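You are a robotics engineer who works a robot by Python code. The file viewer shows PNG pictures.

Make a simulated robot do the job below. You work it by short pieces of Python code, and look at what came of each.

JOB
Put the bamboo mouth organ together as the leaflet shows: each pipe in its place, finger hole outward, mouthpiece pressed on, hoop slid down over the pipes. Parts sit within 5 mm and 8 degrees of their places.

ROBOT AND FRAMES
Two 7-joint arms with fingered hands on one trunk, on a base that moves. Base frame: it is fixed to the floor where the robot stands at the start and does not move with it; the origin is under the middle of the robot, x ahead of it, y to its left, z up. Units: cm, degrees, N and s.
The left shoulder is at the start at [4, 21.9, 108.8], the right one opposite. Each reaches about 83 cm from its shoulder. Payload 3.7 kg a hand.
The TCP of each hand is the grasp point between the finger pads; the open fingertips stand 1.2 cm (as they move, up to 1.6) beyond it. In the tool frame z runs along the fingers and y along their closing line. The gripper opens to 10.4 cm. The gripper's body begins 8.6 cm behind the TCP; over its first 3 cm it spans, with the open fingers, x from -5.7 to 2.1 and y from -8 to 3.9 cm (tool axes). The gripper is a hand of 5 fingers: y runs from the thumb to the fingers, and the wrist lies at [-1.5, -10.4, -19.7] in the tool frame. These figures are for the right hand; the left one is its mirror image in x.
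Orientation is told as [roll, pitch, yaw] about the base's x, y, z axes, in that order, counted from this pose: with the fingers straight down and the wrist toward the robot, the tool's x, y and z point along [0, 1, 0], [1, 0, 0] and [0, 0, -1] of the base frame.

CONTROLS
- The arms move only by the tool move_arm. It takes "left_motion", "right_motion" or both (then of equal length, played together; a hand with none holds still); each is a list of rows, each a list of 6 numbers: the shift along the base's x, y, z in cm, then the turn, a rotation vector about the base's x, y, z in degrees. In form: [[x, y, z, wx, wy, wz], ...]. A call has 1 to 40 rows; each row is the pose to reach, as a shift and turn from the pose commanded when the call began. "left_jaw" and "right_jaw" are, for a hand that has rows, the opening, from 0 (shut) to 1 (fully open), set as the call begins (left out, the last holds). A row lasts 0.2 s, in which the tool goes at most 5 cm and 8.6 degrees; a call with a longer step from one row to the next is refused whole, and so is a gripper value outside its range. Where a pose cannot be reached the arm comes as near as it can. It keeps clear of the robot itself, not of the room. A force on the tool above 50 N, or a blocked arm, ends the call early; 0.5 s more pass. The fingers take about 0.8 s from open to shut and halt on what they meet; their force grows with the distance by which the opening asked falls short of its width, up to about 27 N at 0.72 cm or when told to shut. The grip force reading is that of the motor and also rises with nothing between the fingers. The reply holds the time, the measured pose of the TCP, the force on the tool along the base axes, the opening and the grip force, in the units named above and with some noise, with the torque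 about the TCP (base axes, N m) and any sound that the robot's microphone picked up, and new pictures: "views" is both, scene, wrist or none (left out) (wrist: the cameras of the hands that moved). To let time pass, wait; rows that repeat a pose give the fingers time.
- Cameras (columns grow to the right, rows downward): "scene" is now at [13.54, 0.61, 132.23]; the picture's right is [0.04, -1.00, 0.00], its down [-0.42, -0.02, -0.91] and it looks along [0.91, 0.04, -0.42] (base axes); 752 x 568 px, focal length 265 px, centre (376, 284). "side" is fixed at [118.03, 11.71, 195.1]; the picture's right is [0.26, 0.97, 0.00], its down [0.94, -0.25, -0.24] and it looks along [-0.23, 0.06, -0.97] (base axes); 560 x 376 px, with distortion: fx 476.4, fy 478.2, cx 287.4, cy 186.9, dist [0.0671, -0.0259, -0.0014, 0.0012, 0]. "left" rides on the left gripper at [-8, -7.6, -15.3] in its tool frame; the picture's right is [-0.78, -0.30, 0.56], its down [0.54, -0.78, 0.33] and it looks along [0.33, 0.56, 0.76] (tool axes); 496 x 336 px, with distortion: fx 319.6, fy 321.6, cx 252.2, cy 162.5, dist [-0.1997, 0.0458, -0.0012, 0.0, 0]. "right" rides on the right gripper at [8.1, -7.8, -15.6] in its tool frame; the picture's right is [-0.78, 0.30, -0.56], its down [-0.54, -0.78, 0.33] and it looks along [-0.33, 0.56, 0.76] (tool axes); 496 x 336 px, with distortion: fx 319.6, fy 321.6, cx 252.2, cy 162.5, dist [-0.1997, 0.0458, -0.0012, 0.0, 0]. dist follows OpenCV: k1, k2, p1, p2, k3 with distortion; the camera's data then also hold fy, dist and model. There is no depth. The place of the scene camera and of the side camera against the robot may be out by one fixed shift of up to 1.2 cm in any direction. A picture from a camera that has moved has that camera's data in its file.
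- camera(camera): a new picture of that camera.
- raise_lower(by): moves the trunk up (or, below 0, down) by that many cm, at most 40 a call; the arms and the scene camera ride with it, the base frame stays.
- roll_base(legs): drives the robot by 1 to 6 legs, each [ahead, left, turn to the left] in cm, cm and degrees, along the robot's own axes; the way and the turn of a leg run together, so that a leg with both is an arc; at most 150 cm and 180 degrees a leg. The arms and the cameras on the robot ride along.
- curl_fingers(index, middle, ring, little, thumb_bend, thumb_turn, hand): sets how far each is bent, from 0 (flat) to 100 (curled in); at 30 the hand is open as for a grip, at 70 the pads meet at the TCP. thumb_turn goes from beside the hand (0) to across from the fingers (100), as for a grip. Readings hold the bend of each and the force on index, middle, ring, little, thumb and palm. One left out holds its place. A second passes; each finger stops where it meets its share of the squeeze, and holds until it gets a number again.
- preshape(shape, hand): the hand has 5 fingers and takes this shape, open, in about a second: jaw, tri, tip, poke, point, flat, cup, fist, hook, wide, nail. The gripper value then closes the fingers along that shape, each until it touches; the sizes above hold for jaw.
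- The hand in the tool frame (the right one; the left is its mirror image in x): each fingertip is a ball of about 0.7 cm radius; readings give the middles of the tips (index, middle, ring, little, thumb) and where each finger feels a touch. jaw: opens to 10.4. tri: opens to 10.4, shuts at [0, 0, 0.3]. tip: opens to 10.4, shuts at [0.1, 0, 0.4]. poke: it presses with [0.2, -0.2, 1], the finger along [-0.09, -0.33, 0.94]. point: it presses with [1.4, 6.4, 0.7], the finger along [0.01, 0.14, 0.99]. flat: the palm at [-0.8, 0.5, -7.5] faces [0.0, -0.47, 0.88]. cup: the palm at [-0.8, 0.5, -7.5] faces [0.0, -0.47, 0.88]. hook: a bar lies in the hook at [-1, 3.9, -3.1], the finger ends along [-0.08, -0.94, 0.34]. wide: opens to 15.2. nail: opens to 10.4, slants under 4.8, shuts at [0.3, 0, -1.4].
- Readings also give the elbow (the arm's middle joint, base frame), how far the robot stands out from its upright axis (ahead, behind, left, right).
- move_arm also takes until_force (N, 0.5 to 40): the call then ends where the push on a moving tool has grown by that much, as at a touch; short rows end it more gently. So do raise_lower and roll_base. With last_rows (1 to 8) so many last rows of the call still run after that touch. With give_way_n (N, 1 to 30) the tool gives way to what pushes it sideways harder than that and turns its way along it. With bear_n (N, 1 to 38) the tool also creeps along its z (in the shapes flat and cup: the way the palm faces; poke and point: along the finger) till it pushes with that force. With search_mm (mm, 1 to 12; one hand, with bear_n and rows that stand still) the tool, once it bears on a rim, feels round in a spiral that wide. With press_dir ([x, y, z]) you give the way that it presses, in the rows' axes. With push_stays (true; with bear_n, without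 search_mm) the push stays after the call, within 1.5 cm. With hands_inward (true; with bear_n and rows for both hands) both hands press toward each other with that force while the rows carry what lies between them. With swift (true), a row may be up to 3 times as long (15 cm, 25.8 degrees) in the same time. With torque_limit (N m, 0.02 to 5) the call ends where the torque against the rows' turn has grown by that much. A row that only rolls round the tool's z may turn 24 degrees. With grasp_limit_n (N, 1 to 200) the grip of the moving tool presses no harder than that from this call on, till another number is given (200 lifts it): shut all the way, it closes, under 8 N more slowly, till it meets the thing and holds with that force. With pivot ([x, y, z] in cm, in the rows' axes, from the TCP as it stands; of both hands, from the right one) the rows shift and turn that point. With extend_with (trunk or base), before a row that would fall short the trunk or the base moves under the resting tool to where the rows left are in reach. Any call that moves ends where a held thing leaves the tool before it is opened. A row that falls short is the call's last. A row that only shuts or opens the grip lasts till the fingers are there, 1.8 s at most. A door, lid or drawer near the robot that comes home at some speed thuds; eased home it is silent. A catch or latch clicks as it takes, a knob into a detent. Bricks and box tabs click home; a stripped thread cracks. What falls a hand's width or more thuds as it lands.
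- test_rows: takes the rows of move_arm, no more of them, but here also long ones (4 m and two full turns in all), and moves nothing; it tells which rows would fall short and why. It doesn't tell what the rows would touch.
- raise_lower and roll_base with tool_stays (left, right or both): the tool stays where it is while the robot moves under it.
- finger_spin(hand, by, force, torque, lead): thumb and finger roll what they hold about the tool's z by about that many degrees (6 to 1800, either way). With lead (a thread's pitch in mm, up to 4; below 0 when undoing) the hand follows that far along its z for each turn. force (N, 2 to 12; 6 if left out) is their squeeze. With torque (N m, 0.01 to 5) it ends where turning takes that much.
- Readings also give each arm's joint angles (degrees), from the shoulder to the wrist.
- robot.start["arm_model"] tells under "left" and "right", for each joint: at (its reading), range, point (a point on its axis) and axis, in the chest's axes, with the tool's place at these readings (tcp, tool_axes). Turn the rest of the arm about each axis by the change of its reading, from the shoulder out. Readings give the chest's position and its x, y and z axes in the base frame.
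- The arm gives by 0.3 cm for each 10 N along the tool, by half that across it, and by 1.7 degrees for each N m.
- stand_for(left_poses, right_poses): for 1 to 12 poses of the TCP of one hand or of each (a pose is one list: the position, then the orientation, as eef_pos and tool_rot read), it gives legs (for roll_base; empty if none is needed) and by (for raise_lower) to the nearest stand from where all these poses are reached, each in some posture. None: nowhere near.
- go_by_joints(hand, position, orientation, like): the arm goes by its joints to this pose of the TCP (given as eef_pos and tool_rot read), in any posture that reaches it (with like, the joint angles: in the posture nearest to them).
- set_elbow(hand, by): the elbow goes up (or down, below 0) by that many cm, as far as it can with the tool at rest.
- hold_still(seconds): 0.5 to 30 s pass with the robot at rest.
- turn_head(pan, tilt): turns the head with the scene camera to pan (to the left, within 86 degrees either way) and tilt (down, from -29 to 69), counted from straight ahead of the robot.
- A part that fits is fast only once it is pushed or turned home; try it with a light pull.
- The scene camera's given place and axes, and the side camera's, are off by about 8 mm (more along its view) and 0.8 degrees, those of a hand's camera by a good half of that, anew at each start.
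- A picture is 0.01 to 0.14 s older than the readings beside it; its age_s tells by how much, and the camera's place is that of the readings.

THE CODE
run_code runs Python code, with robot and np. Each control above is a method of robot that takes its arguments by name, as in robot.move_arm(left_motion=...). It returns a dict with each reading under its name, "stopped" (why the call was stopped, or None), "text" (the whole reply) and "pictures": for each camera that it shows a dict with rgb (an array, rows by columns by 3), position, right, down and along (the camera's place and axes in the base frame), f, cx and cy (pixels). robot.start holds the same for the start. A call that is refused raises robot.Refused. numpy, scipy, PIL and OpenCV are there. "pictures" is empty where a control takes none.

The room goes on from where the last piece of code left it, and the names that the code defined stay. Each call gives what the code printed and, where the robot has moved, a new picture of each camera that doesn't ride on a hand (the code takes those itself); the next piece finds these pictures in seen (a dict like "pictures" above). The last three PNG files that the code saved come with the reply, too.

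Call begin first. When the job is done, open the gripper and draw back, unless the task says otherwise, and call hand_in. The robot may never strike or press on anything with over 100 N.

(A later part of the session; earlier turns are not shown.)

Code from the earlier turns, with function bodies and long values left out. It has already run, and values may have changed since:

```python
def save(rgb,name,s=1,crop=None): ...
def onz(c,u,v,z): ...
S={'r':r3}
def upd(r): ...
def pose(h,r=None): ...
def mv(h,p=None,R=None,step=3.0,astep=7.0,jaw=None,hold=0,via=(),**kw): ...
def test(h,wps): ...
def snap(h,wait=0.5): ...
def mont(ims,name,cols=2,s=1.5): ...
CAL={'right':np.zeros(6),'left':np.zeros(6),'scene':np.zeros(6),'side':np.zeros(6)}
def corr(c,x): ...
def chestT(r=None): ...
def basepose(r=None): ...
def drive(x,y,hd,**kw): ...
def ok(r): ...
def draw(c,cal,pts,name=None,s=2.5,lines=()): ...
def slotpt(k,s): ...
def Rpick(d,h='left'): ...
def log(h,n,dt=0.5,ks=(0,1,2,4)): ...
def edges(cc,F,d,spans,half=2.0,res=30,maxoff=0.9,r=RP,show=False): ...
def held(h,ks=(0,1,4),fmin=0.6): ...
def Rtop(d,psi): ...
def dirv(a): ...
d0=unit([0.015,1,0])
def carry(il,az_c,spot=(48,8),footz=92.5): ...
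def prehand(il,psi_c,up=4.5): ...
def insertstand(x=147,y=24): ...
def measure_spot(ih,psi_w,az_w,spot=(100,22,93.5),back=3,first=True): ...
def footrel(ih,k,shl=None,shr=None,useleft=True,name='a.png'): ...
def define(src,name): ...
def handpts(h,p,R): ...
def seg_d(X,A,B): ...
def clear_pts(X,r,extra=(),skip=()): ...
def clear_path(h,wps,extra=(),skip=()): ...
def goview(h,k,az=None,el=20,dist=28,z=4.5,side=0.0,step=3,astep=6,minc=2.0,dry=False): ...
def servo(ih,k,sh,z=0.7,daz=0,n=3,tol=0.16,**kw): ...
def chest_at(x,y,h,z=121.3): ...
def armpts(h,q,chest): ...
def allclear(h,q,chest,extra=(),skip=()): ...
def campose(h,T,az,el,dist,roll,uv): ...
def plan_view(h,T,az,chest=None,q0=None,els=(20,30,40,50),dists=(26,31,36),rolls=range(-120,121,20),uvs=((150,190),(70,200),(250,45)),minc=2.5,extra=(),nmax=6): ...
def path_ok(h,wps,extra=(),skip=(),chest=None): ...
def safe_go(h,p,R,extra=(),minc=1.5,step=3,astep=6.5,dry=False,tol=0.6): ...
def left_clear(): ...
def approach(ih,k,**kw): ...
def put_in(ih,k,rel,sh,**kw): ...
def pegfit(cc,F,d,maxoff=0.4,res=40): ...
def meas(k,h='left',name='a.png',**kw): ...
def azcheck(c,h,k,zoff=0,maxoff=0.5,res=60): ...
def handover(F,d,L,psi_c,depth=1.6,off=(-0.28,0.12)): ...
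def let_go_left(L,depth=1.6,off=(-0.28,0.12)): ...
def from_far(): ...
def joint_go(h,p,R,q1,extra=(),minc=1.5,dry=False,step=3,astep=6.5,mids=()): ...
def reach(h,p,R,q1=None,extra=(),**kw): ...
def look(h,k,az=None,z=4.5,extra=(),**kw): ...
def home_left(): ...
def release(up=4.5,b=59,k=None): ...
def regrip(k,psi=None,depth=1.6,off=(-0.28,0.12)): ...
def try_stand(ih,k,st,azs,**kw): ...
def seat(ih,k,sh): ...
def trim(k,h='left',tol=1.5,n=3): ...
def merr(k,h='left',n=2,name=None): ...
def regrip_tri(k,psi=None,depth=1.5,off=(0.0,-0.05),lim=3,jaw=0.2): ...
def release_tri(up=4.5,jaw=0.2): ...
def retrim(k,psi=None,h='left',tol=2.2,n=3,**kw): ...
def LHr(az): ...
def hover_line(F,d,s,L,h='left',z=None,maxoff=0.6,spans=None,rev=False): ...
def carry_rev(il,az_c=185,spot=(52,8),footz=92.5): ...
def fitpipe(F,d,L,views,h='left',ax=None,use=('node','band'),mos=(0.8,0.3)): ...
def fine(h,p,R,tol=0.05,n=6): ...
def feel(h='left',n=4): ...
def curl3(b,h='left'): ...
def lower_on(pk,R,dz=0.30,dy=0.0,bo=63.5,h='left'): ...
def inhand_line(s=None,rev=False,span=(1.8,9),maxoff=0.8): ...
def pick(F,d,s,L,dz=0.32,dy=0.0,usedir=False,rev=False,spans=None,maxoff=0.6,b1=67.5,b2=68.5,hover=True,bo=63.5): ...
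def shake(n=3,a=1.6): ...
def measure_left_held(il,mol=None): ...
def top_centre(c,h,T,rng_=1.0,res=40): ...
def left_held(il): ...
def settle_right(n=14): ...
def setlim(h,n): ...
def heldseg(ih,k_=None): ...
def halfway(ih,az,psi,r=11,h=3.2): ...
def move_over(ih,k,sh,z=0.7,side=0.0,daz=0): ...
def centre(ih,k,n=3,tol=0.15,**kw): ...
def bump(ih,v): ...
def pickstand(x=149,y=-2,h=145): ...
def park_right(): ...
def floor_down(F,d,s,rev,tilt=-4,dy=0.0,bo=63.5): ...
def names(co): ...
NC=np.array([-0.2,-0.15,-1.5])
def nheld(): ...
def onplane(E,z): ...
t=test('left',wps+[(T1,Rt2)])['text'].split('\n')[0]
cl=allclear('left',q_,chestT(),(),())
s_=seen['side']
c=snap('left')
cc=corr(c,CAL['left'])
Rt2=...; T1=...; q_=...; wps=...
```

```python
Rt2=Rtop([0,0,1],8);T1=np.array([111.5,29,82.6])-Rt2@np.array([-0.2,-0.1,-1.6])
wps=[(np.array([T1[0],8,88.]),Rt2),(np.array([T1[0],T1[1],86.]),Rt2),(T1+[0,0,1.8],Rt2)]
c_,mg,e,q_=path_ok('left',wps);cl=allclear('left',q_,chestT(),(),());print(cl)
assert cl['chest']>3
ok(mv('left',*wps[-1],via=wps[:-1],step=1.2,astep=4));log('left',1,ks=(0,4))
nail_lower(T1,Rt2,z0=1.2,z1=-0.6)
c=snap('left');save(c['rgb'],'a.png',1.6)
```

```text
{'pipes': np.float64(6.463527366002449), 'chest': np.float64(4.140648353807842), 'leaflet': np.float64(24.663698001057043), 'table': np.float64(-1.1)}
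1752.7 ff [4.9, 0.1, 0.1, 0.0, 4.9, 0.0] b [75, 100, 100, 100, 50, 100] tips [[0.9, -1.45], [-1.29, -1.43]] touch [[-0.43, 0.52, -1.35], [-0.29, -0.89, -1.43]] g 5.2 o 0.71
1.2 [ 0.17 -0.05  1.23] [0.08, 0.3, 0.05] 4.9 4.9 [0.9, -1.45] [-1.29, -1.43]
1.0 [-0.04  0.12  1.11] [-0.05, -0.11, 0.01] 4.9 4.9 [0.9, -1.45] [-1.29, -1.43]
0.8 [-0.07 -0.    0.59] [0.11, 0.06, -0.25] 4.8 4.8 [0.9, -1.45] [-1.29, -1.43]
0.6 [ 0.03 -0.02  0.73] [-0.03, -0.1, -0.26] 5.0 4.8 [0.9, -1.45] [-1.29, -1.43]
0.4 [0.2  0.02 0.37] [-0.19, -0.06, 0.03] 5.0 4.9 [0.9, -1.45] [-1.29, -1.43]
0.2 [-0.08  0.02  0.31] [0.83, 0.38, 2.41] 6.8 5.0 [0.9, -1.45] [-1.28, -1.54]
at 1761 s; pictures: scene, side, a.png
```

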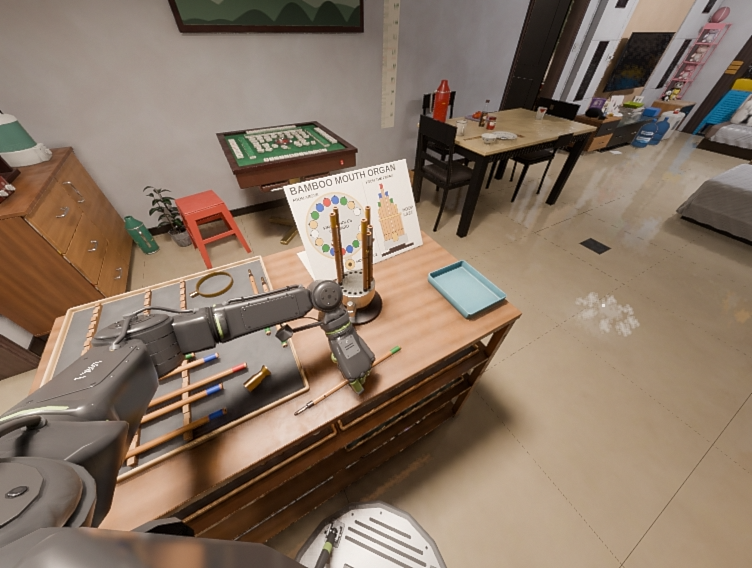

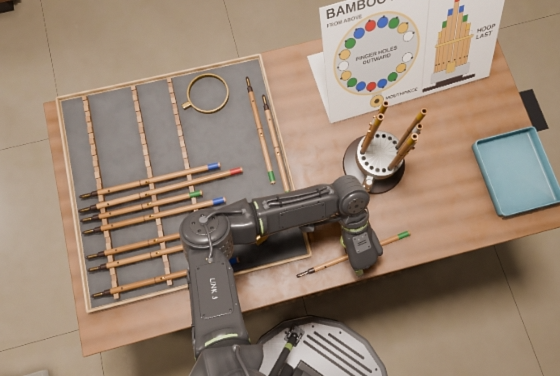

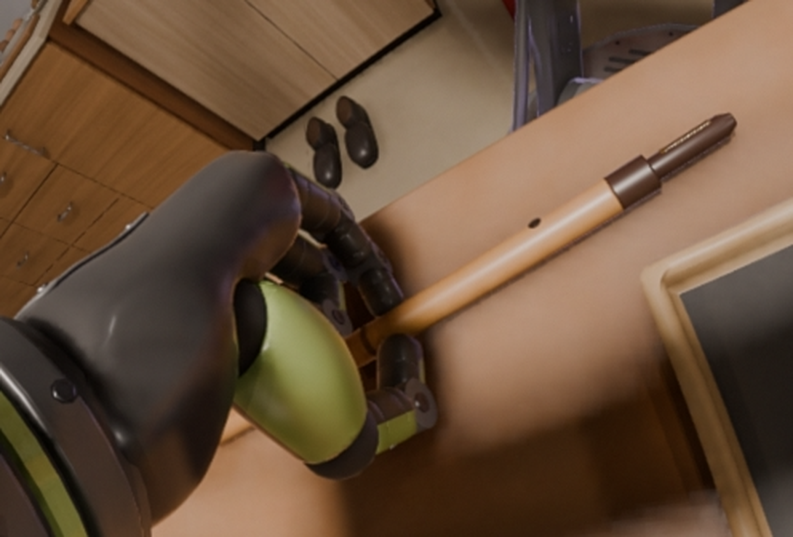

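```python
p,R=pose('left');mv('left',p+[0,0,0.08],Rt2,hold=1)
upd(robot.move_arm(left_motion=[[0,0,0,0,0,0]]*5,left_jaw=0.18));log('left',3,ks=(0,4));a=snap('left')
p,R=pose('left');ok(mv('left',p+[0,0,2.3],Rt2,step=0.6));b=snap('left',1.5)
Fg=np.array([111.5,29,82.65])-13.3*dirv(98);dg=dirv(98)
Fg,dg,E,c=hover_line(Fg,dg,5,28.4,spans=[(4.6,11.5)],maxoff=1.2);print(Fg,dg)
mont([a['rgb'],b['rgb']],'a.png',2,1.3)
```

```text
1763.9 ff [1.4, 0.1, 0.1, 0.0, 0.1, 0.1] b [72, 93, 95, 96, 50, 100] tips [[1.6, -1.42], [-1.68, -1.53]] touch [[-0.58, 1.26, -0.68], None] g 0.1 o 1.83
1764.5 ff [2.0, 0.1, 0.1, 0.1, 0.1, 0.0] b [72, 93, 95, 96, 50, 100] tips [[1.69, -1.36], [-1.68, -1.53]] touch [[-0.57, 1.28, -0.72], None] g 0.2 o 1.85
1765.0 ff [3.1, 0.0, 0.0, 0.0, 0.1, 0.1] b [72, 93, 95, 96, 50, 100] tips [[1.73, -1.34], [-1.68, -1.53]] touch [[-0.57, 1.28, -0.62], None] g 0.0 o 1.81
hover: lateral [0.27 0.07] w [0.62 0.59] axial 0.13 {'node': 0.14, 'band': -0.12} dir [-0.11  0.99  0.  ]
[112.9   15.91  82.65] [-0.11  0.99  0.  ]
at 1769 s; pictures: scene, side, a.png
```

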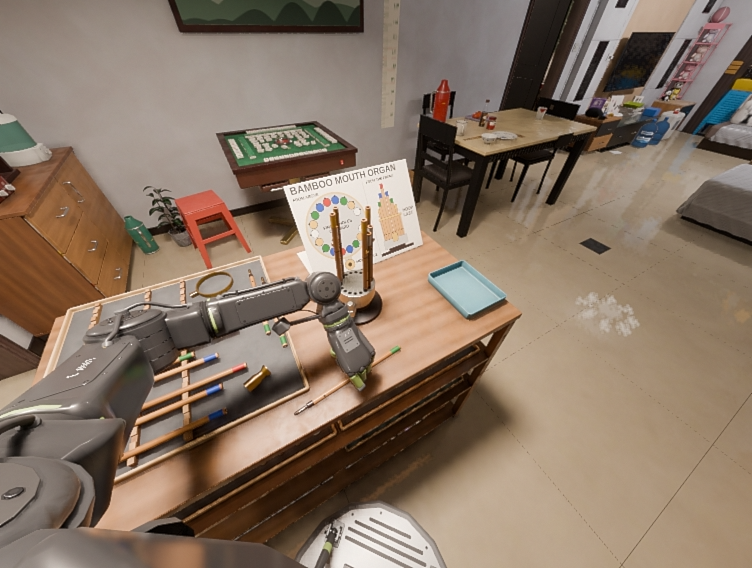

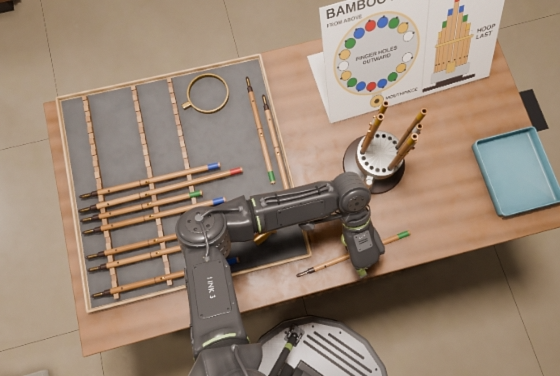

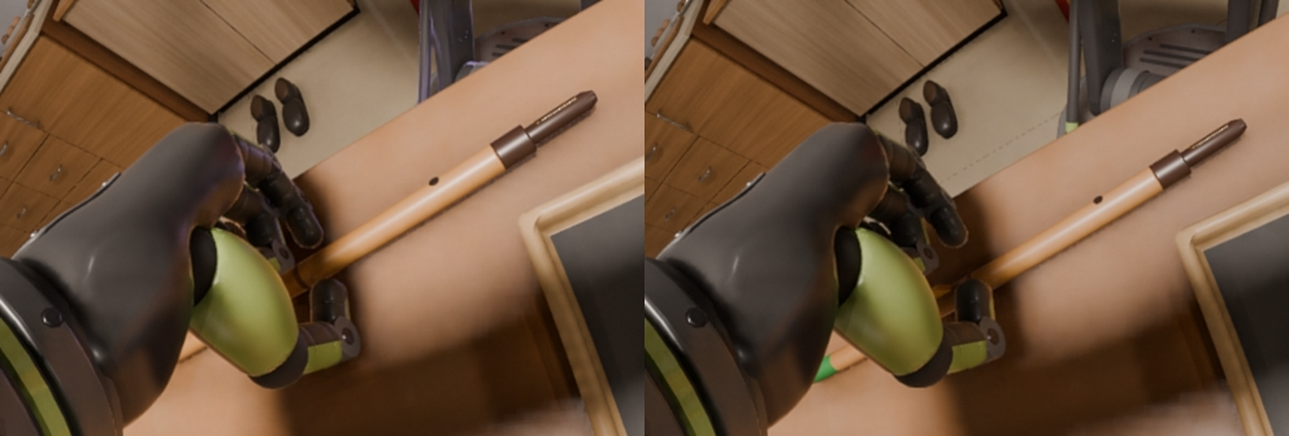

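```python
p,R=pose('left');hi=np.array([111.5,26,88.]);Rn=Rpick(dg)
wps=[(hi,R),(hi,Rtop([0,0,1],70)),(hi,Rtop([0,0,1],130)),(hi+[0,2,0],Rn)]
print(path_ok('left',wps)[:3]);t=test('left',wps)['text'].split('\n')[0];print(t);assert t.startswith('every')
ok(mv('left',*wps[-1],via=wps[:-1],step=2,astep=7))
define('''def nail_pick(F,d,s,L,sg=1,spans=None,maxoff=0.7,jaw=0.2,dy=0.0):
    R,pt=nail_down(F,d,s,sg,jaw)
    F2,d2,E,c=hover_line(F,d,s,L,spans=spans,maxoff=maxoff,rev=(sg<0));sm=(E['sa']+E['sb'])/2
    F=F2+sm*d2-sm*d if abs(azim(d2)-azim(d))<0.8 else F2
    if abs(azim(d2)-azim(d))>=0.8: d=d2
    R,pt=nail_down(F,d,s,sg,jaw);pt=pt+dy*R[:,1]
    ok(go('left',pt+[0,0,1.2],R,tol=0.08))
    r=mv('left',pt+[0,0,-0.5],R,step=0.3,until_force=2.5);print(pose('left')[0]-pt);log('left',1,ks=(0,4))
    if pose('left')[0][2]-pt[2]>0.45: raise RuntimeError('early touch')
    r=upd(robot.move_arm(left_motion=[[0,0,0,0,0,0]]*6,left_jaw=0.0,grasp_limit_n=5,bear_n=2.5));log('left',1,ks=(0,4))
    p,_=pose('left');ok(mv('left',p+[0,0,0.9],R,step=0.3));log('left',2,ks=(0,4))
    c=snap('left');p,R_=c['tcp'];Pc=p+R_@NC
    E=edges(corr(c,CAL['left']),Pc,R_[:,0],[(-8.5,-1.8)],maxoff=0.8,show=True);print(E['off'],E['w'])
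    draw(c,CAL['left'],[Pc+s_*R_[:,0] for s_ in (-13.3,-9,-6.4,0,1,12)],'a.png',1.6)
    if not nheld(): raise RuntimeError('no grip')
    return R
''','nail_pick')
Rn=nail_pick(Fg,dg,13.4,28.4,1)
```

```text
(np.float64(-0.7322455745884128), np.float64(2.0), np.float64(7.174363165558177e-05))
every row is in reach
hover: lateral [0.39 0.37] w [0.54 0.54] axial -0.27 {'band': -0.25} dir [-0.1   0.99  0.  ]
STOPPED stopped in row 6 (left hand): the force on the tool changed by as much as was asked; the commanded pose now lies on the row's line, as far along as the tool got
[-0.22  0.16  0.26]
1783.0 ff [1.1, 0.1, 0.0, 0.1, 0.0, 0.0] b [72, 93, 95, 96, 50, 100] tips [[1.82, -1.33], [-1.83, -1.51]] touch [[-0.6, 1.33, -0.62], None] g 0.0 o 2.01
1786.3 ff [7.4, 0.1, 0.0, 0.0, 4.1, 0.0] b [75, 99, 100, 100, 50, 100] tips [[1.05, -1.36], [-1.24, -1.52]] touch [[-0.46, 0.96, -1.1], [-0.33, -0.71, -1.47]] g 4.9 o 0.81
1788.0 ff [4.2, 0.0, 0.0, 0.0, 4.1, 0.1] b [75, 99, 100, 100, 50, 100] tips [[1.05, -1.36], [-1.24, -1.52]] touch [[-0.42, 0.5, -1.4], [-0.32, -0.76, -1.46]] g 4.9 o 0.78
1788.5 ff [4.0, 0.2, 0.0, 0.0, 4.1, 0.1] b [75, 99, 100, 100, 50, 100] tips [[1.05, -1.36], [-1.24, -1.52]] touch [[-0.42, 0.57, -1.38], [-0.3, -0.72, -1.48]] g 4.9 o 0.76
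(np.float64(0.31700000000000095), np.float64(0.07100000000000073)) [0.62 0.64]
at 1789 s; pictures: scene, side, a.png
```

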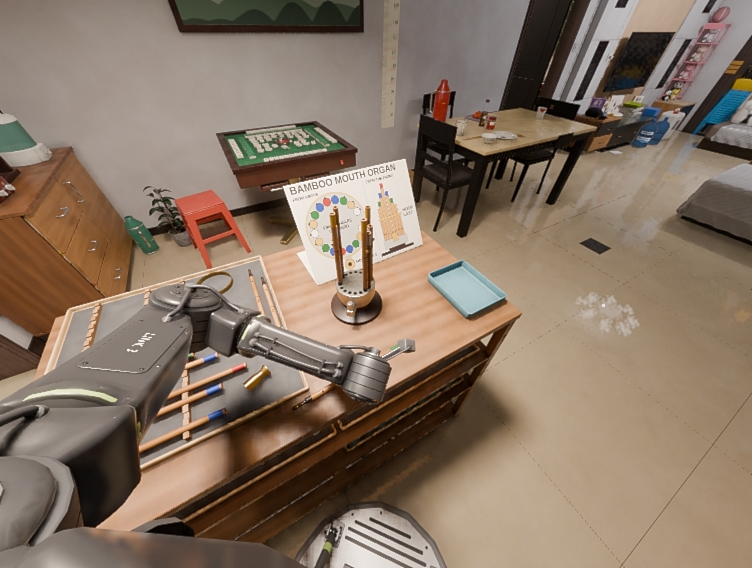

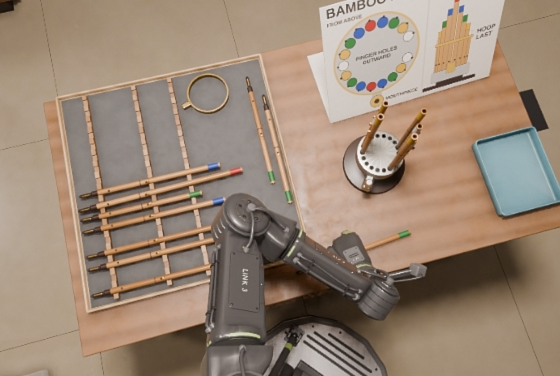

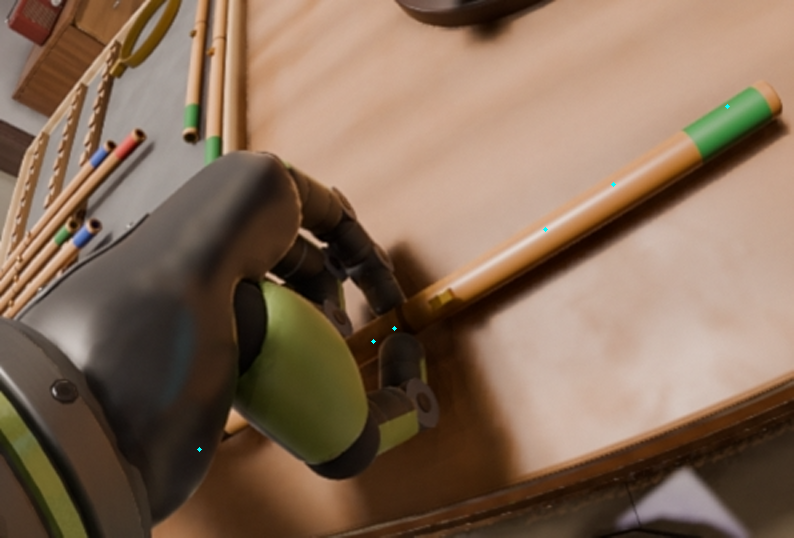

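```python
def nail_line():
    c=snap('left');p,R_=c['tcp'];Pc=p+R_@NC
    E=edges(corr(c,CAL['left']),Pc,R_[:,0],[(-8.5,-1.8)],maxoff=1.2,show=True);print('in hand',np.round(E['off'],2),E['w']);return c,E
p,R=pose('left');ok(mv('left',p+[0,0,2],Rn,step=0.6));c,E=nail_line()
assert abs(E['off'][0])<0.8
ok(mv('left',np.array([105,22,88.]),Rn,via=[(p+[0,0,5],Rn)],step=1.2))
drive(149.7,-2,144);print(basepose(),pose('left')[0]);log('left',1,ks=(0,4));c,E=nail_line()
Rt=Rpick(d0);tg=slotpt(5,13.5)+[0.2,0,0.05]-Rt@np.array([-0.2,-0.1,-1.55])
wps=[(np.array([tg[0]+6,tg[1]+1,87.5]),Rt),(tg+[0,0,2.2],Rt)]
t=test('left',wps+[(tg,Rt)])['text'].split('\n')[0];print(t);assert t.startswith('every')
ok(mv('left',*wps[-1],via=wps[:-1],step=1.5,astep=4));log('left',1,ks=(0,4))
c,E=nail_line()
draw(c,CAL['left'],[],'a.png',2,lines=[[slotpt(k_,s)+[0.2,0,0] for s in range(0,34,2)] for k_ in (4,5,6,7,8,9,10)])
```

```text
in hand [ 0.06 -0.19] [0.59 0.61]
[150.09  -1.86 143.8 ] [104.3   -2.93  87.93]
1796.6 ff [4.1, 0.0, 0.0, 0.0, 4.0, 0.0] b [75, 99, 100, 100, 50, 100] tips [[1.05, -1.36], [-1.24, -1.52]] touch [[-0.45, 0.46, -1.41], [-0.33, -0.83, -1.51]] g 4.7 o 0.76
in hand [ 0.12 -0.1 ] [0.6  0.61]
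every row is in reach
1803.4 ff [4.2, 0.1, 0.0, 0.1, 4.2, 0.0] b [75, 99, 100, 100, 50, 100] tips [[1.05, -1.36], [-1.24, -1.52]] touch [[-0.44, 0.54, -1.35], [-0.23, -0.77, -1.53]] g 5.2 o 0.76
in hand [ 0.18 -0.13] [0.6  0.61]
at 1804 s; pictures: scene, side, a.png
```

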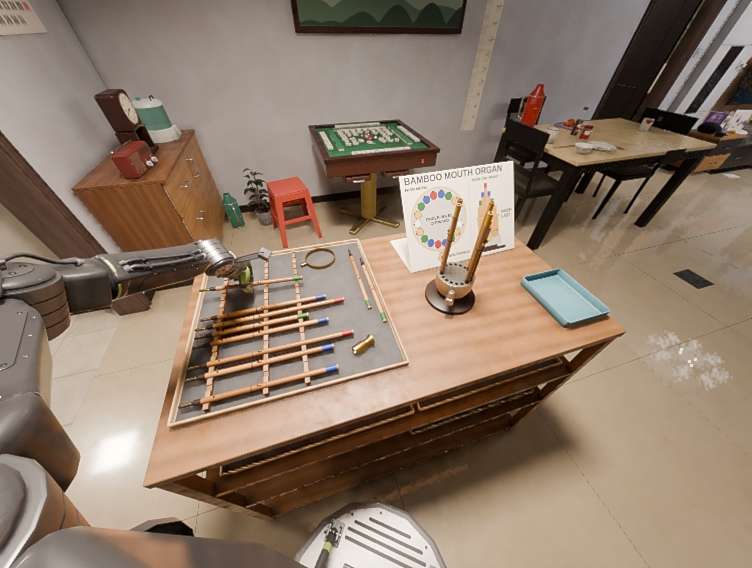

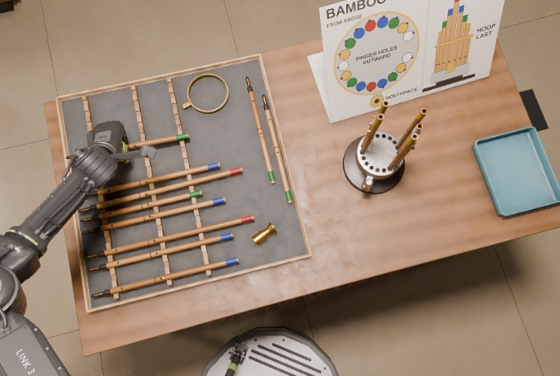

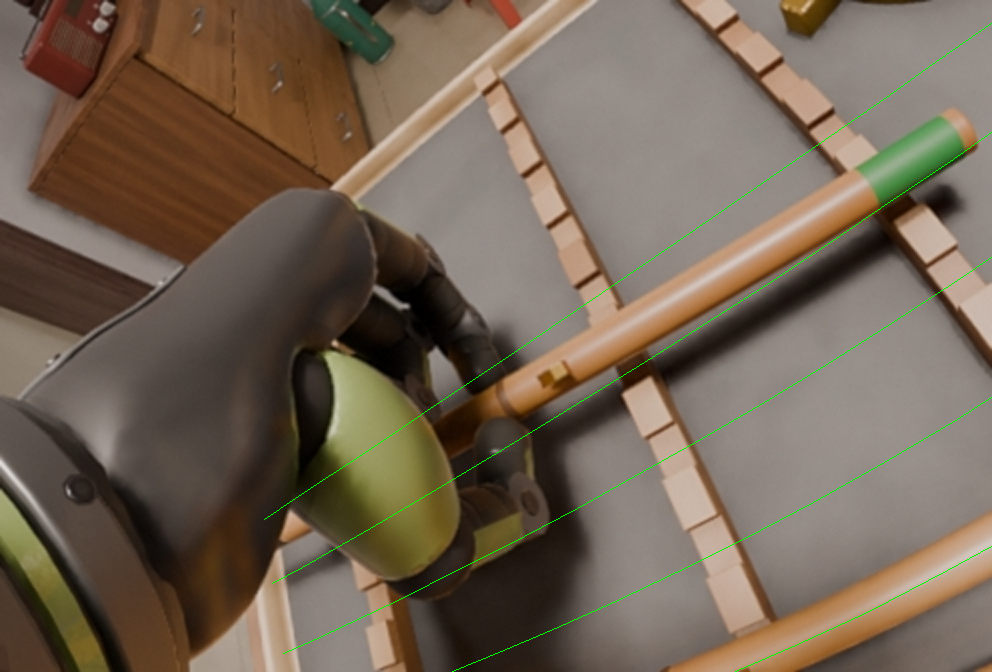

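```python
tg=tg+[-0.15,0,0]
nail_lower(tg,Rt,z0=1.2,z1=-0.5,fmax=0.6)
a=snap('left')
mont([draw(a,CAL['left'],[],None,1.5,lines=[[slotpt(k_,s)+[0.05,0,0] for s in range(0,34,2)] for k_ in (5,)])],'a.png',1,1.2)
```

```text
1.2 [-0.14  0.02  1.28] [0.2, -0.01, -0.1] 4.0 4.1 [1.05, -1.36] [-1.24, -1.52]
1.0 [-0.02  0.22  0.89] [0.03, -0.15, -0.23] 4.1 4.1 [1.05, -1.36] [-1.24, -1.52]
0.8 [ 0.02 -0.08  0.87] [-0.14, -0.16, -0.38] 4.1 4.0 [1.05, -1.36] [-1.24, -1.52]
0.6 [ 0.04 -0.14  0.58] [0.06, 0.01, -0.29] 4.1 4.1 [1.05, -1.36] [-1.24, -1.52]
0.4 [-0.01  0.05  0.48] [-0.01, 0.22, -0.33] 4.1 3.9 [1.05, -1.36] [-1.24, -1.52]
0.2 [0.04 0.07 0.28] [-0.4, -0.28, 2.15] 4.7 4.3 [1.05, -1.36] [-1.24, -1.52]
at 1813 s; pictures: scene, side, a.png
```

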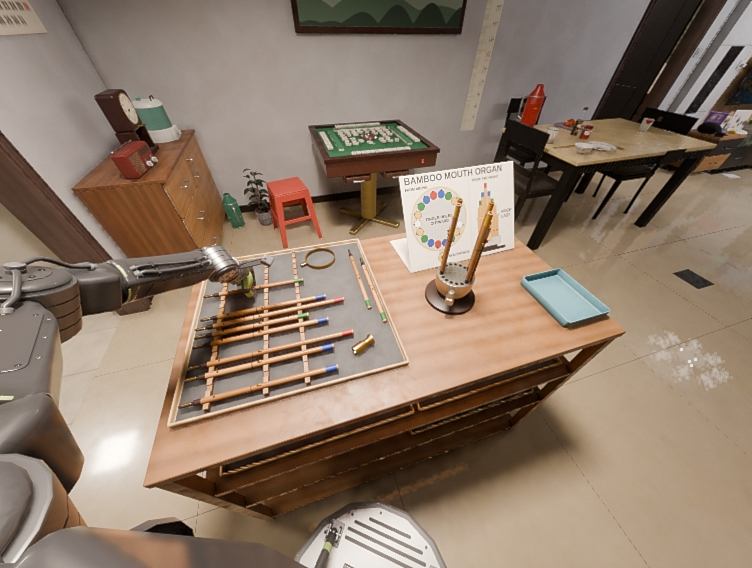

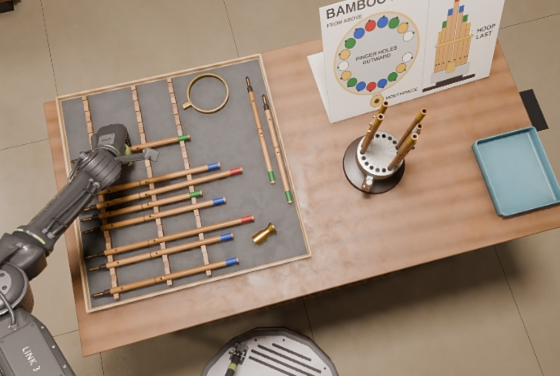

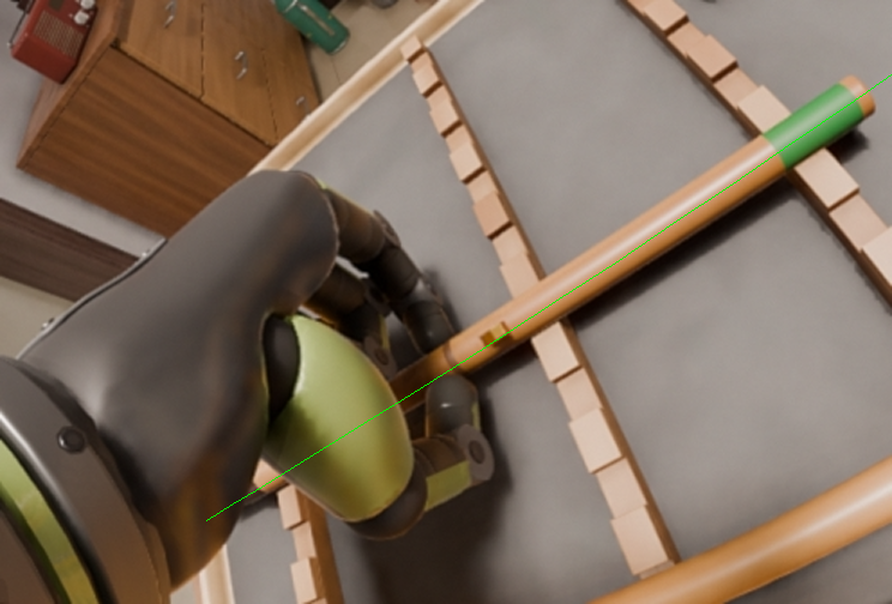

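```python
define('''def nail_release(R,jaw=0.18,up=2.6):
    p,_=pose('left');mv('left',p+[0,0,0.08],R,hold=1)
    upd(robot.move_arm(left_motion=[[0,0,0,0,0,0]]*5,left_jaw=jaw));log('left',1,ks=(0,4))
    p,_=pose('left');ok(mv('left',p+[0,0,up],R,step=0.6))
''','nail_release')
nail_release(Rt)
F5,d5,E,c=hover_line(slotpt(5,0),d0,13.4,28.4,spans=[(17,27)],maxoff=0.8);print(F5-slotpt(5,0),d5)
draw(c,CAL['left'],[],'a.png',2,lines=[[slotpt(k_,s) for s in range(0,34,2)] for k_ in (5,8)])
```

```text
1815.4 ff [0.0, 0.0, 0.0, 0.1, 0.0, 0.1] b [72, 93, 95, 96, 50, 100] tips [[1.58, -1.46], [-1.73, -1.56]] touch [None, None] g 0.1 o 1.86
hover: lateral [0.06 0.02] w [0.65 0.63] axial 0.06 {'band': 0.08} dir [0.02 1.   0.  ]
[-0.15  0.06  0.  ] [0.02 1.   0.  ]
at 1817 s; pictures: scene, side, a.png
```

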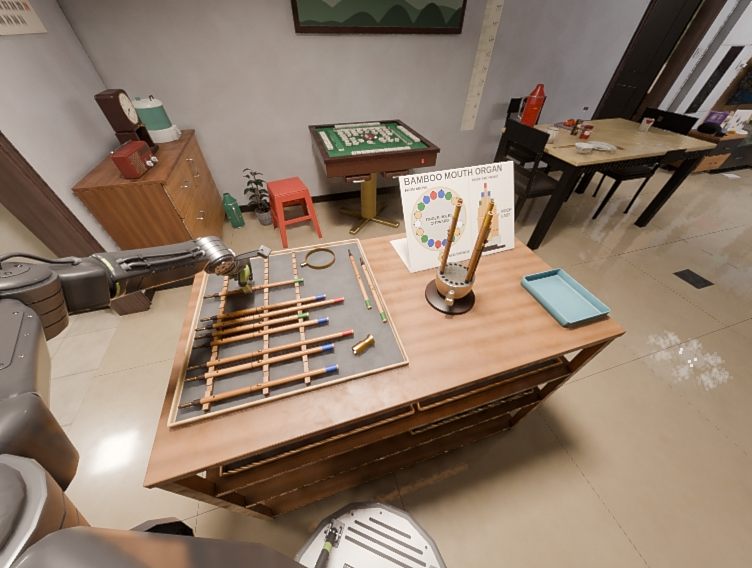

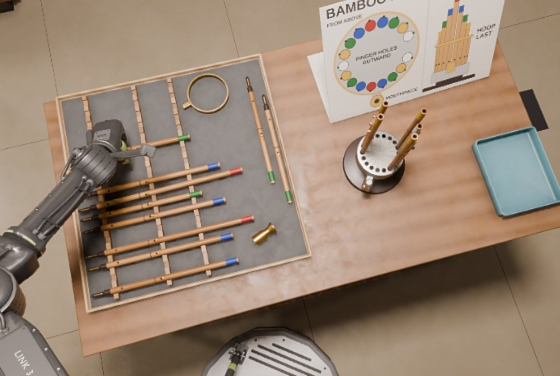

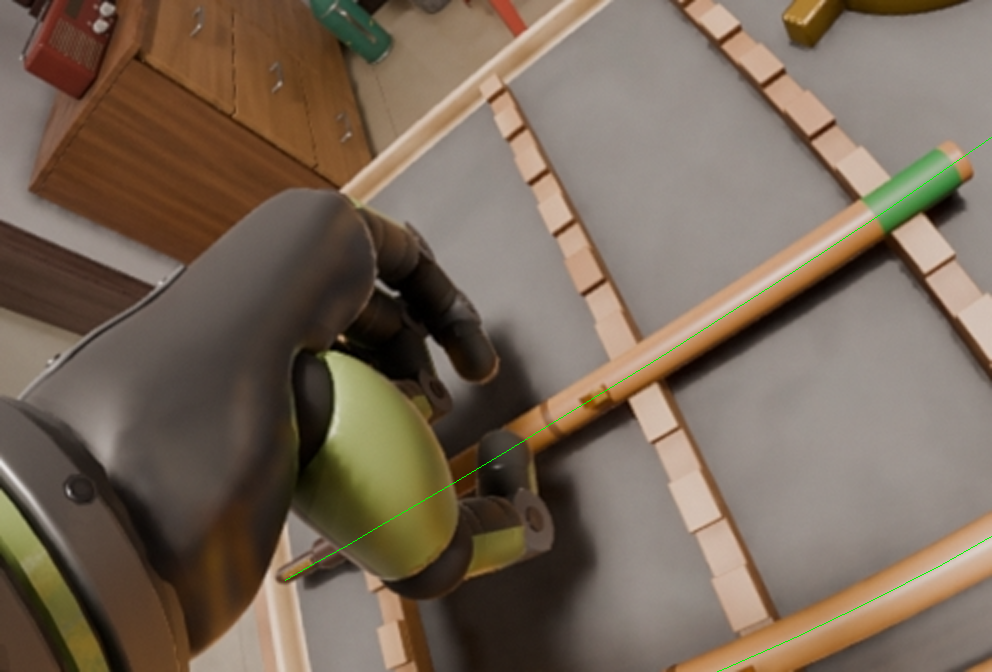

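```python
p,R=pose('left');ok(mv('left',p+[0,0,4],R))
upd(robot.preshape(shape='tri',hand='left'));upd(robot.move_arm(left_motion=[[0,0,0,0,0,0]]*4,left_jaw=0.2,grasp_limit_n=5));curl3(63.5)
L=28.4
il=pick(F5,d0,13.6,L)
```

```text
hover: lateral [-0.15 -0.17] w [0.65 0.63] axial 0.08 {'band': 0.12} dir [0.02 1.   0.  ]
at [-0.09 -0.08  0.17] [0.1, 0.0, 0.1, 0.1, 0.1, 0.0]
  t 1838.2 z 84.65 Fz -0.11 ff [1.2 1.4 2.5] tipz [0.38 0.46 0.29] touchz [0.4  0.38 0.41] dz [ 0.02 -0.09  0.12] y [ 0.53  0.51 -0.7 ] b [66.0, 67.0, 67.0]
  t 1840.1 z 84.66 Fz 0.17 ff [1.5 2.6 4.2] tipz [0.38 0.4  0.32] touchz [0.4  0.38 0.41] dz [ 0.02 -0.03  0.09] y [ 0.49  0.46 -0.73] b [66.0, 67.0, 68.0]
  t 1842.5 z 85.34 Fz -0.22 ff [1.7 2.4 4.1] tipz [0.38 0.4  0.32] touchz [0.4  0.41 0.44] dz [0.02 0.01 0.12] y [ 0.62  0.52 -0.71] b [66.0, 67.0, 68.0]
offset at grip 0.30 along [-0.    0.89 -0.45] slope 0.5 deg w [0.64 0.63]
at 1844 s; pictures: scene, side, a.png
```

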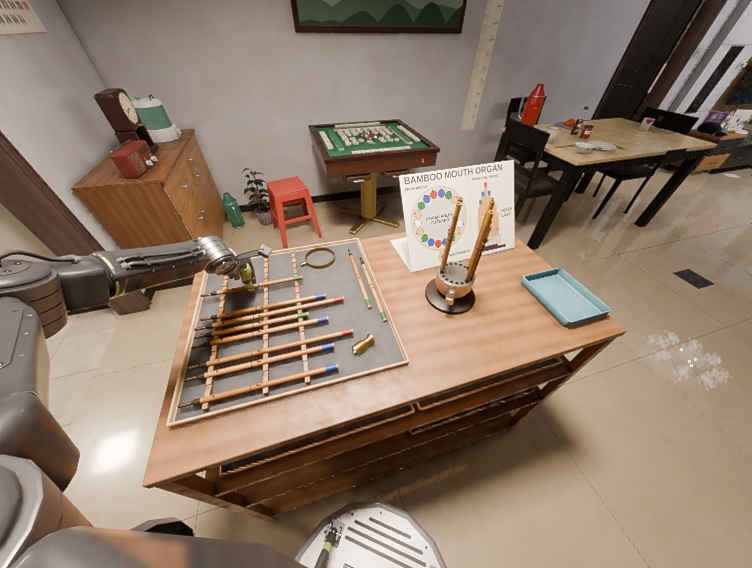

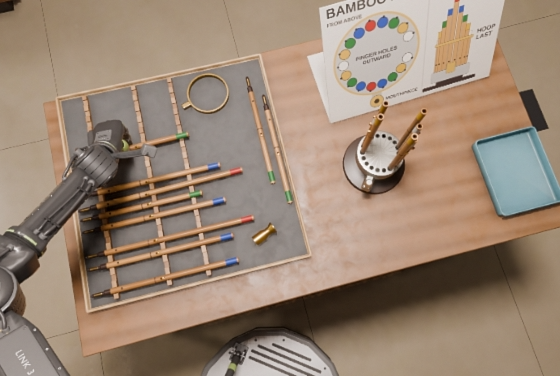

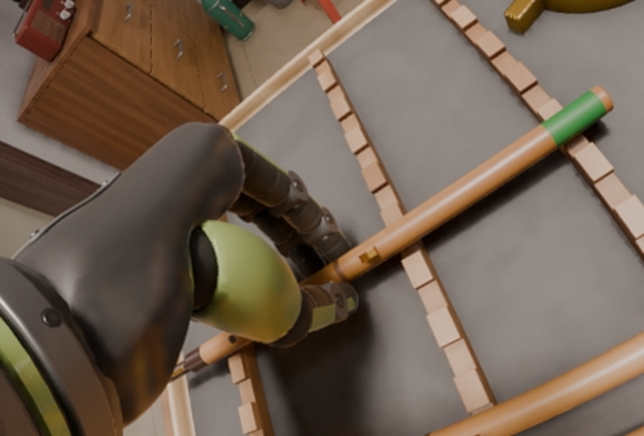

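```python
shake(2)
assert held('left')
carry(il,100);psi_c=17
F,d=prehand(il,psi_c)
```

```text
None
  t 1846.3 z 85.22 Fz -0.27 ff [1.6 2.4 4.2] tipz [0.38 0.4  0.32] touchz [0.4  0.42 0.36] dz [0.02 0.02 0.04] y [ 0.61  0.46 -0.66] b [66.0, 67.0, 68.0]
offset at grip 0.11 along [-0.    0.89 -0.46] slope 0.6 deg w [0.65 0.63]
  t 1858.7 z 106.05 Fz -0.18 ff [1.6 2.3 4. ] tipz [0.38 0.4  0.32] touchz [0.36 0.4  0.4 ] dz [-0.02 -0.01  0.08] y [ 0.62  0.54 -0.7 ] b [66.0, 67.0, 68.0]
[112.55, -31.32, 102.62] [19.8, 50.6, -38.9, 118.2, 23.6, -7.8, 118.0]
top seen [-0.13  0.52  0.  ] score 1.41 ax {'band': -0.27} in left tool [-14.53   0.7    0.79]
at 1867 s; pictures: scene, side, a.png
```

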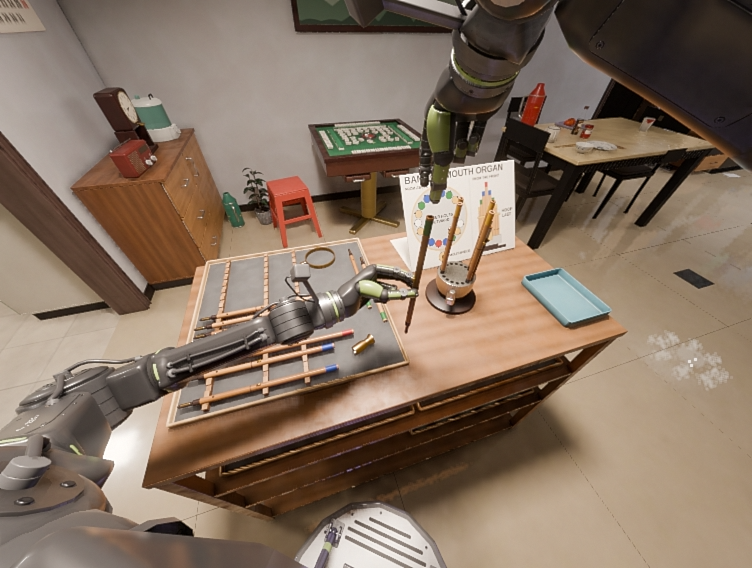

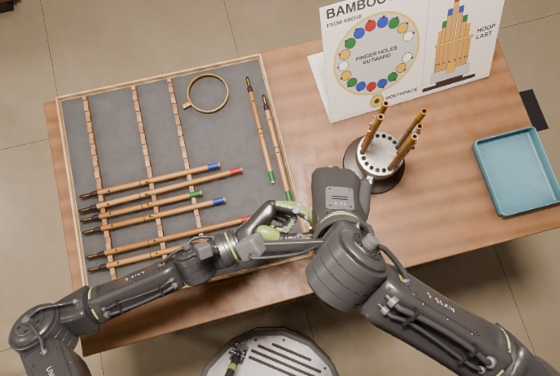

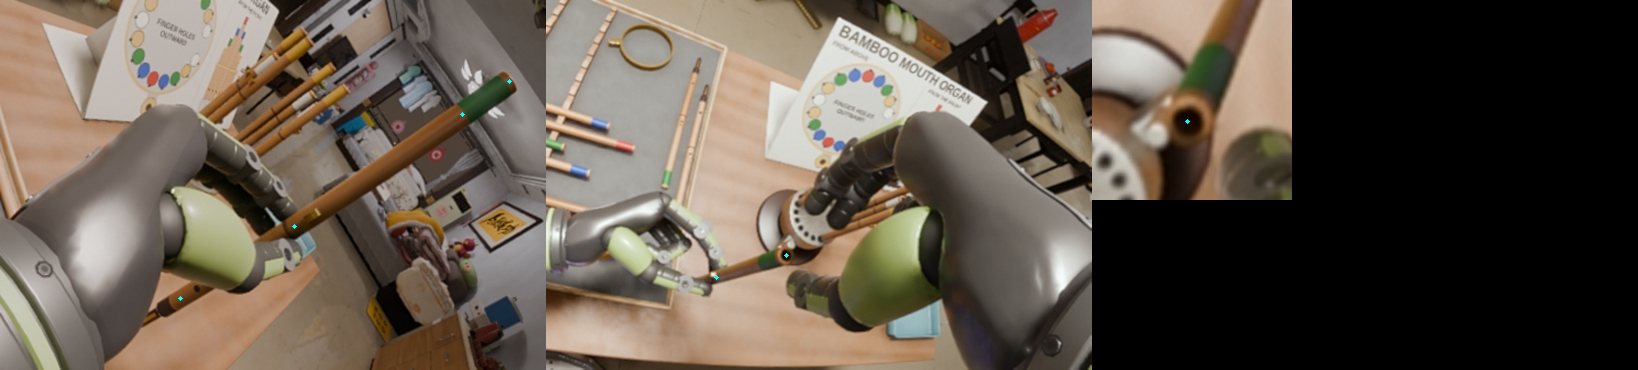

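```python
ih=handover(F,d,L,psi_c)
insertstand(147,24)
ih=measure_spot(ih,175,270)
```

```text
1876.4 ff [1.2, 2.4, 0.1, 0.0, 3.1, 0.0] b [67, 68, 100, 100, 68, 100] tips [[0.95, 0.37], [1.02, 0.32], [-0.94, 0.29]] touch [[0.16, 0.73, 0.35], [-0.72, 0.62, 0.41], [-0.08, -0.42, 0.36]] g 3.3 o 0.64
1878.4 ff [1.1, 2.4, 0.1, 0.0, 3.1, 0.0] b [67, 68, 100, 100, 68, 100] tips [[0.95, 0.37], [1.02, 0.32], [-0.94, 0.29]] touch [[0.21, 0.68, 0.4], [-0.69, 0.63, 0.36], [-0.1, -0.34, 0.31]] g 3.5 o 0.64
1882.6 ff [1.2, 2.4, 0.1, 0.0, 3.1, 0.0] b [67, 68, 100, 100, 68, 100] tips [[0.95, 0.37], [0.95, 0.38], [-0.94, 0.29]] touch [[0.26, 0.62, 0.32], [-0.7, 0.63, 0.45], [-0.09, -0.31, 0.34]] g 3.1 o 0.63
[ 146.81   23.52 -179.6 ]
1887.6 ff [1.2, 2.3, 0.0, 0.0, 3.1, 0.1] b [67, 68, 100, 100, 68, 100] tips [[0.95, 0.37], [0.95, 0.38], [-0.84, 0.3]] touch [[0.28, 0.75, 0.42], [-0.7, 0.56, 0.43], [-0.06, -0.27, 0.28]] g 3.4 o 0.61
path clearance 5.4 margin 32
F [ 0.79 -1.24 27.28] d [ -3.4   6.7 -99.7] tl [ 0.13  0.01 -0.06] res [ 0.1 -0.2 -0.   0.   0.3  0.  -0.8  0.5 -2.7  0.8] LM [(14.3, -0.03), (4.3, 0.0), (14.3, 0.06), (4.3, -0.1)]
F [ 0.77 -1.47 27.12] d [ -3.4   7.3 -99.7] tl [ 0.01 -0.13 -0.06] res [ 0.2 -0.2 -0.1  0.   0.1  0.2 -0.8  0.5 -2.4  1.1] LM [(14.3, 0.0), (4.3, -0.03), (14.3, 0.06), (4.3, -0.1)]
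hole az 287.0 th 2 s 6.93 c 0.91 delta 112.1
at 1898 s; pictures: scene, side, a.png
```

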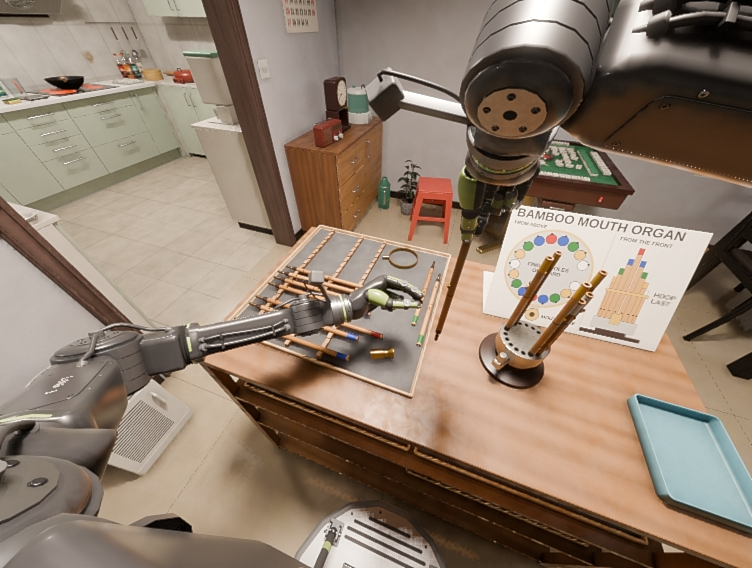

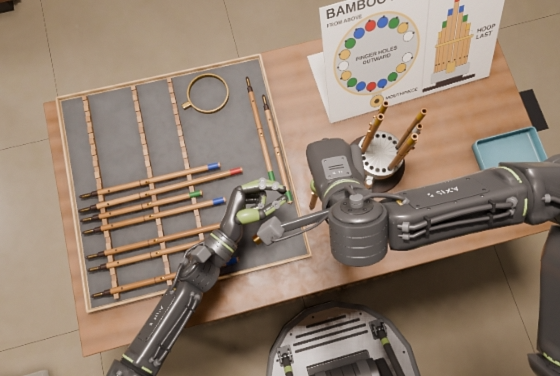

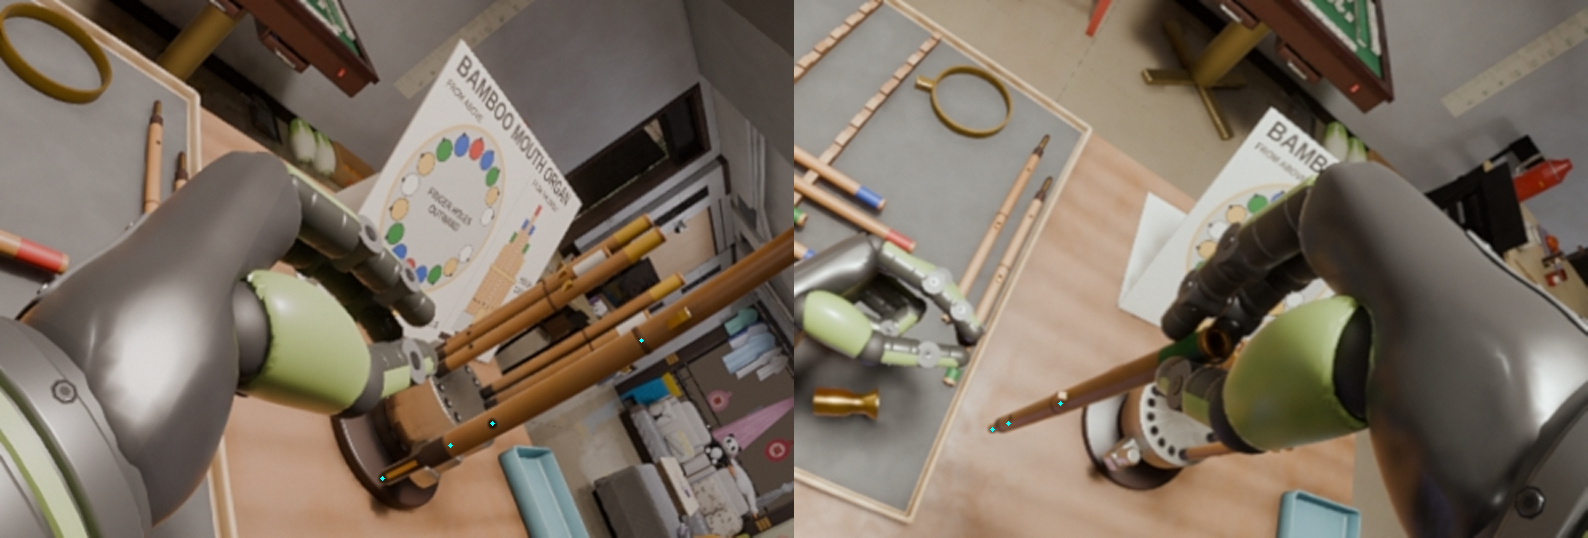

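```python
k=11;left_clear();approach(ih,k)
LV=dict(z=2.5,els=(24,32),dists=(28,32),rolls=range(120,201,20),uvs=((160,170),))
x=look('left',k,312,extra=heldseg(ih,k),**LV)
ih,rel,sh=footrel(ih,k)
```

```text
seat clearance {'pipes': 1.6, 'chest': 19.7, 'leaflet': 26.2, 'table': 30.0}
path 7.3 15.840249363237504 every row is in reach
1904.1 ff [1.3, 2.5, 0.0, 0.0, 3.1, 0.0] b [67, 68, 100, 100, 68, 100] tips [[0.95, 0.37], [0.95, 0.38], [-0.84, 0.3]] touch [[0.26, 0.76, 0.44], [-0.76, 0.58, 0.39], [-0.1, -0.21, 0.35]] g 3.3 o 0.6
path clearance 3.3 margin 14
look left 11 312 24 28 (160, 170) 200 [6.3, -0.4, -40.4, 115.0, -0.9, -61.9, 160.7]
rel [ 0.13 -2.41  2.38] moved [-0.06  0.35] shl [ 0.76 -0.77] 3 shr [ 0.12 -0.03] 7 peg -0.19 sc 11.6 lean [ 0.05 -0.33]
at 1909 s; pictures: scene, side, a.png
```

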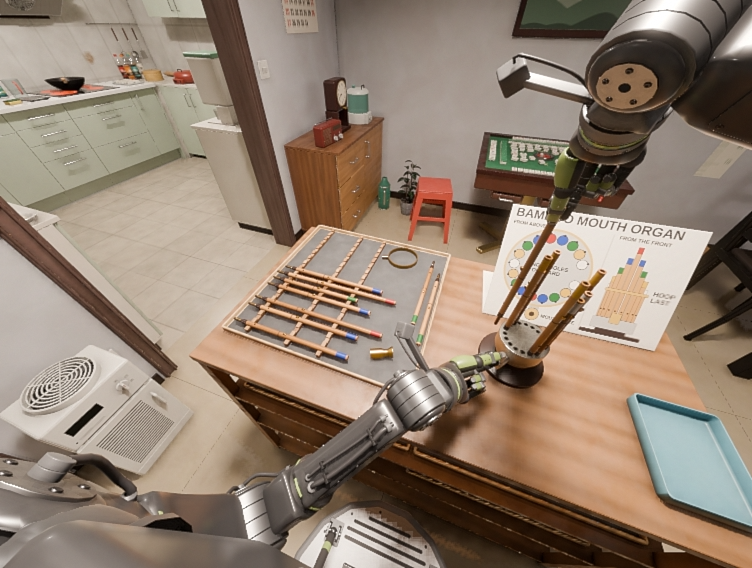

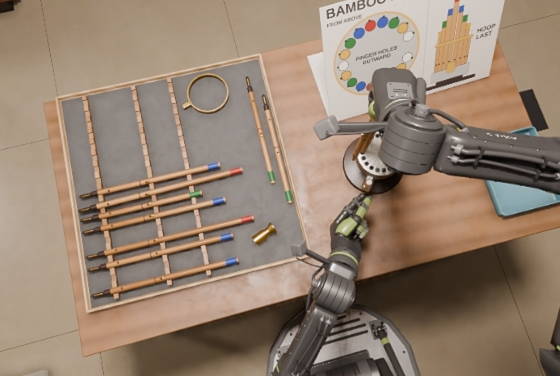

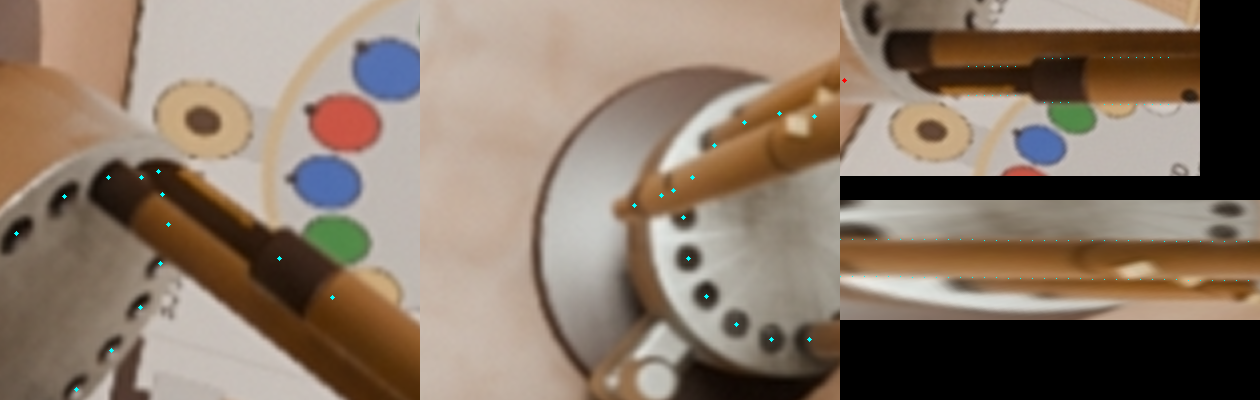

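```python
move_over(ih,k,sh,side=0.6)
ih,rel,sh=centre(ih,k)
```

```text
rel [0.02 0.21 0.69] moved [-0.35  0.16] shl [ 0.76 -0.78] 5 shr [-0.04 -0.03] 5 peg 0.14 sc 16.1 lean [ 0.64 -0.52]
rel [ 0.13 -0.08  0.51] moved [0.12 0.04] shl [ 0.75 -0.78] 5 shr [0.04 0.14] 5 peg -0.11 sc 16.0 lean [ 0.38 -0.61]
rel [ 0.13 -0.17  0.78] moved [ 0.13 -0.47] shl [ 0.78 -0.82] 2 shr [ 0.09 -0.13] 5 peg 0.20 sc 15.8 lean [0.11 0.4 ]
rel [ 0.08 -0.06  0.77] moved [0.08 0.01] shl [ 0.75 -0.78] 5 shr [ 0.06 -0.19] 6 peg -0.06 sc 16.1 lean [-0.06  0.37]
at 1917 s; pictures: scene, side, a.png
```

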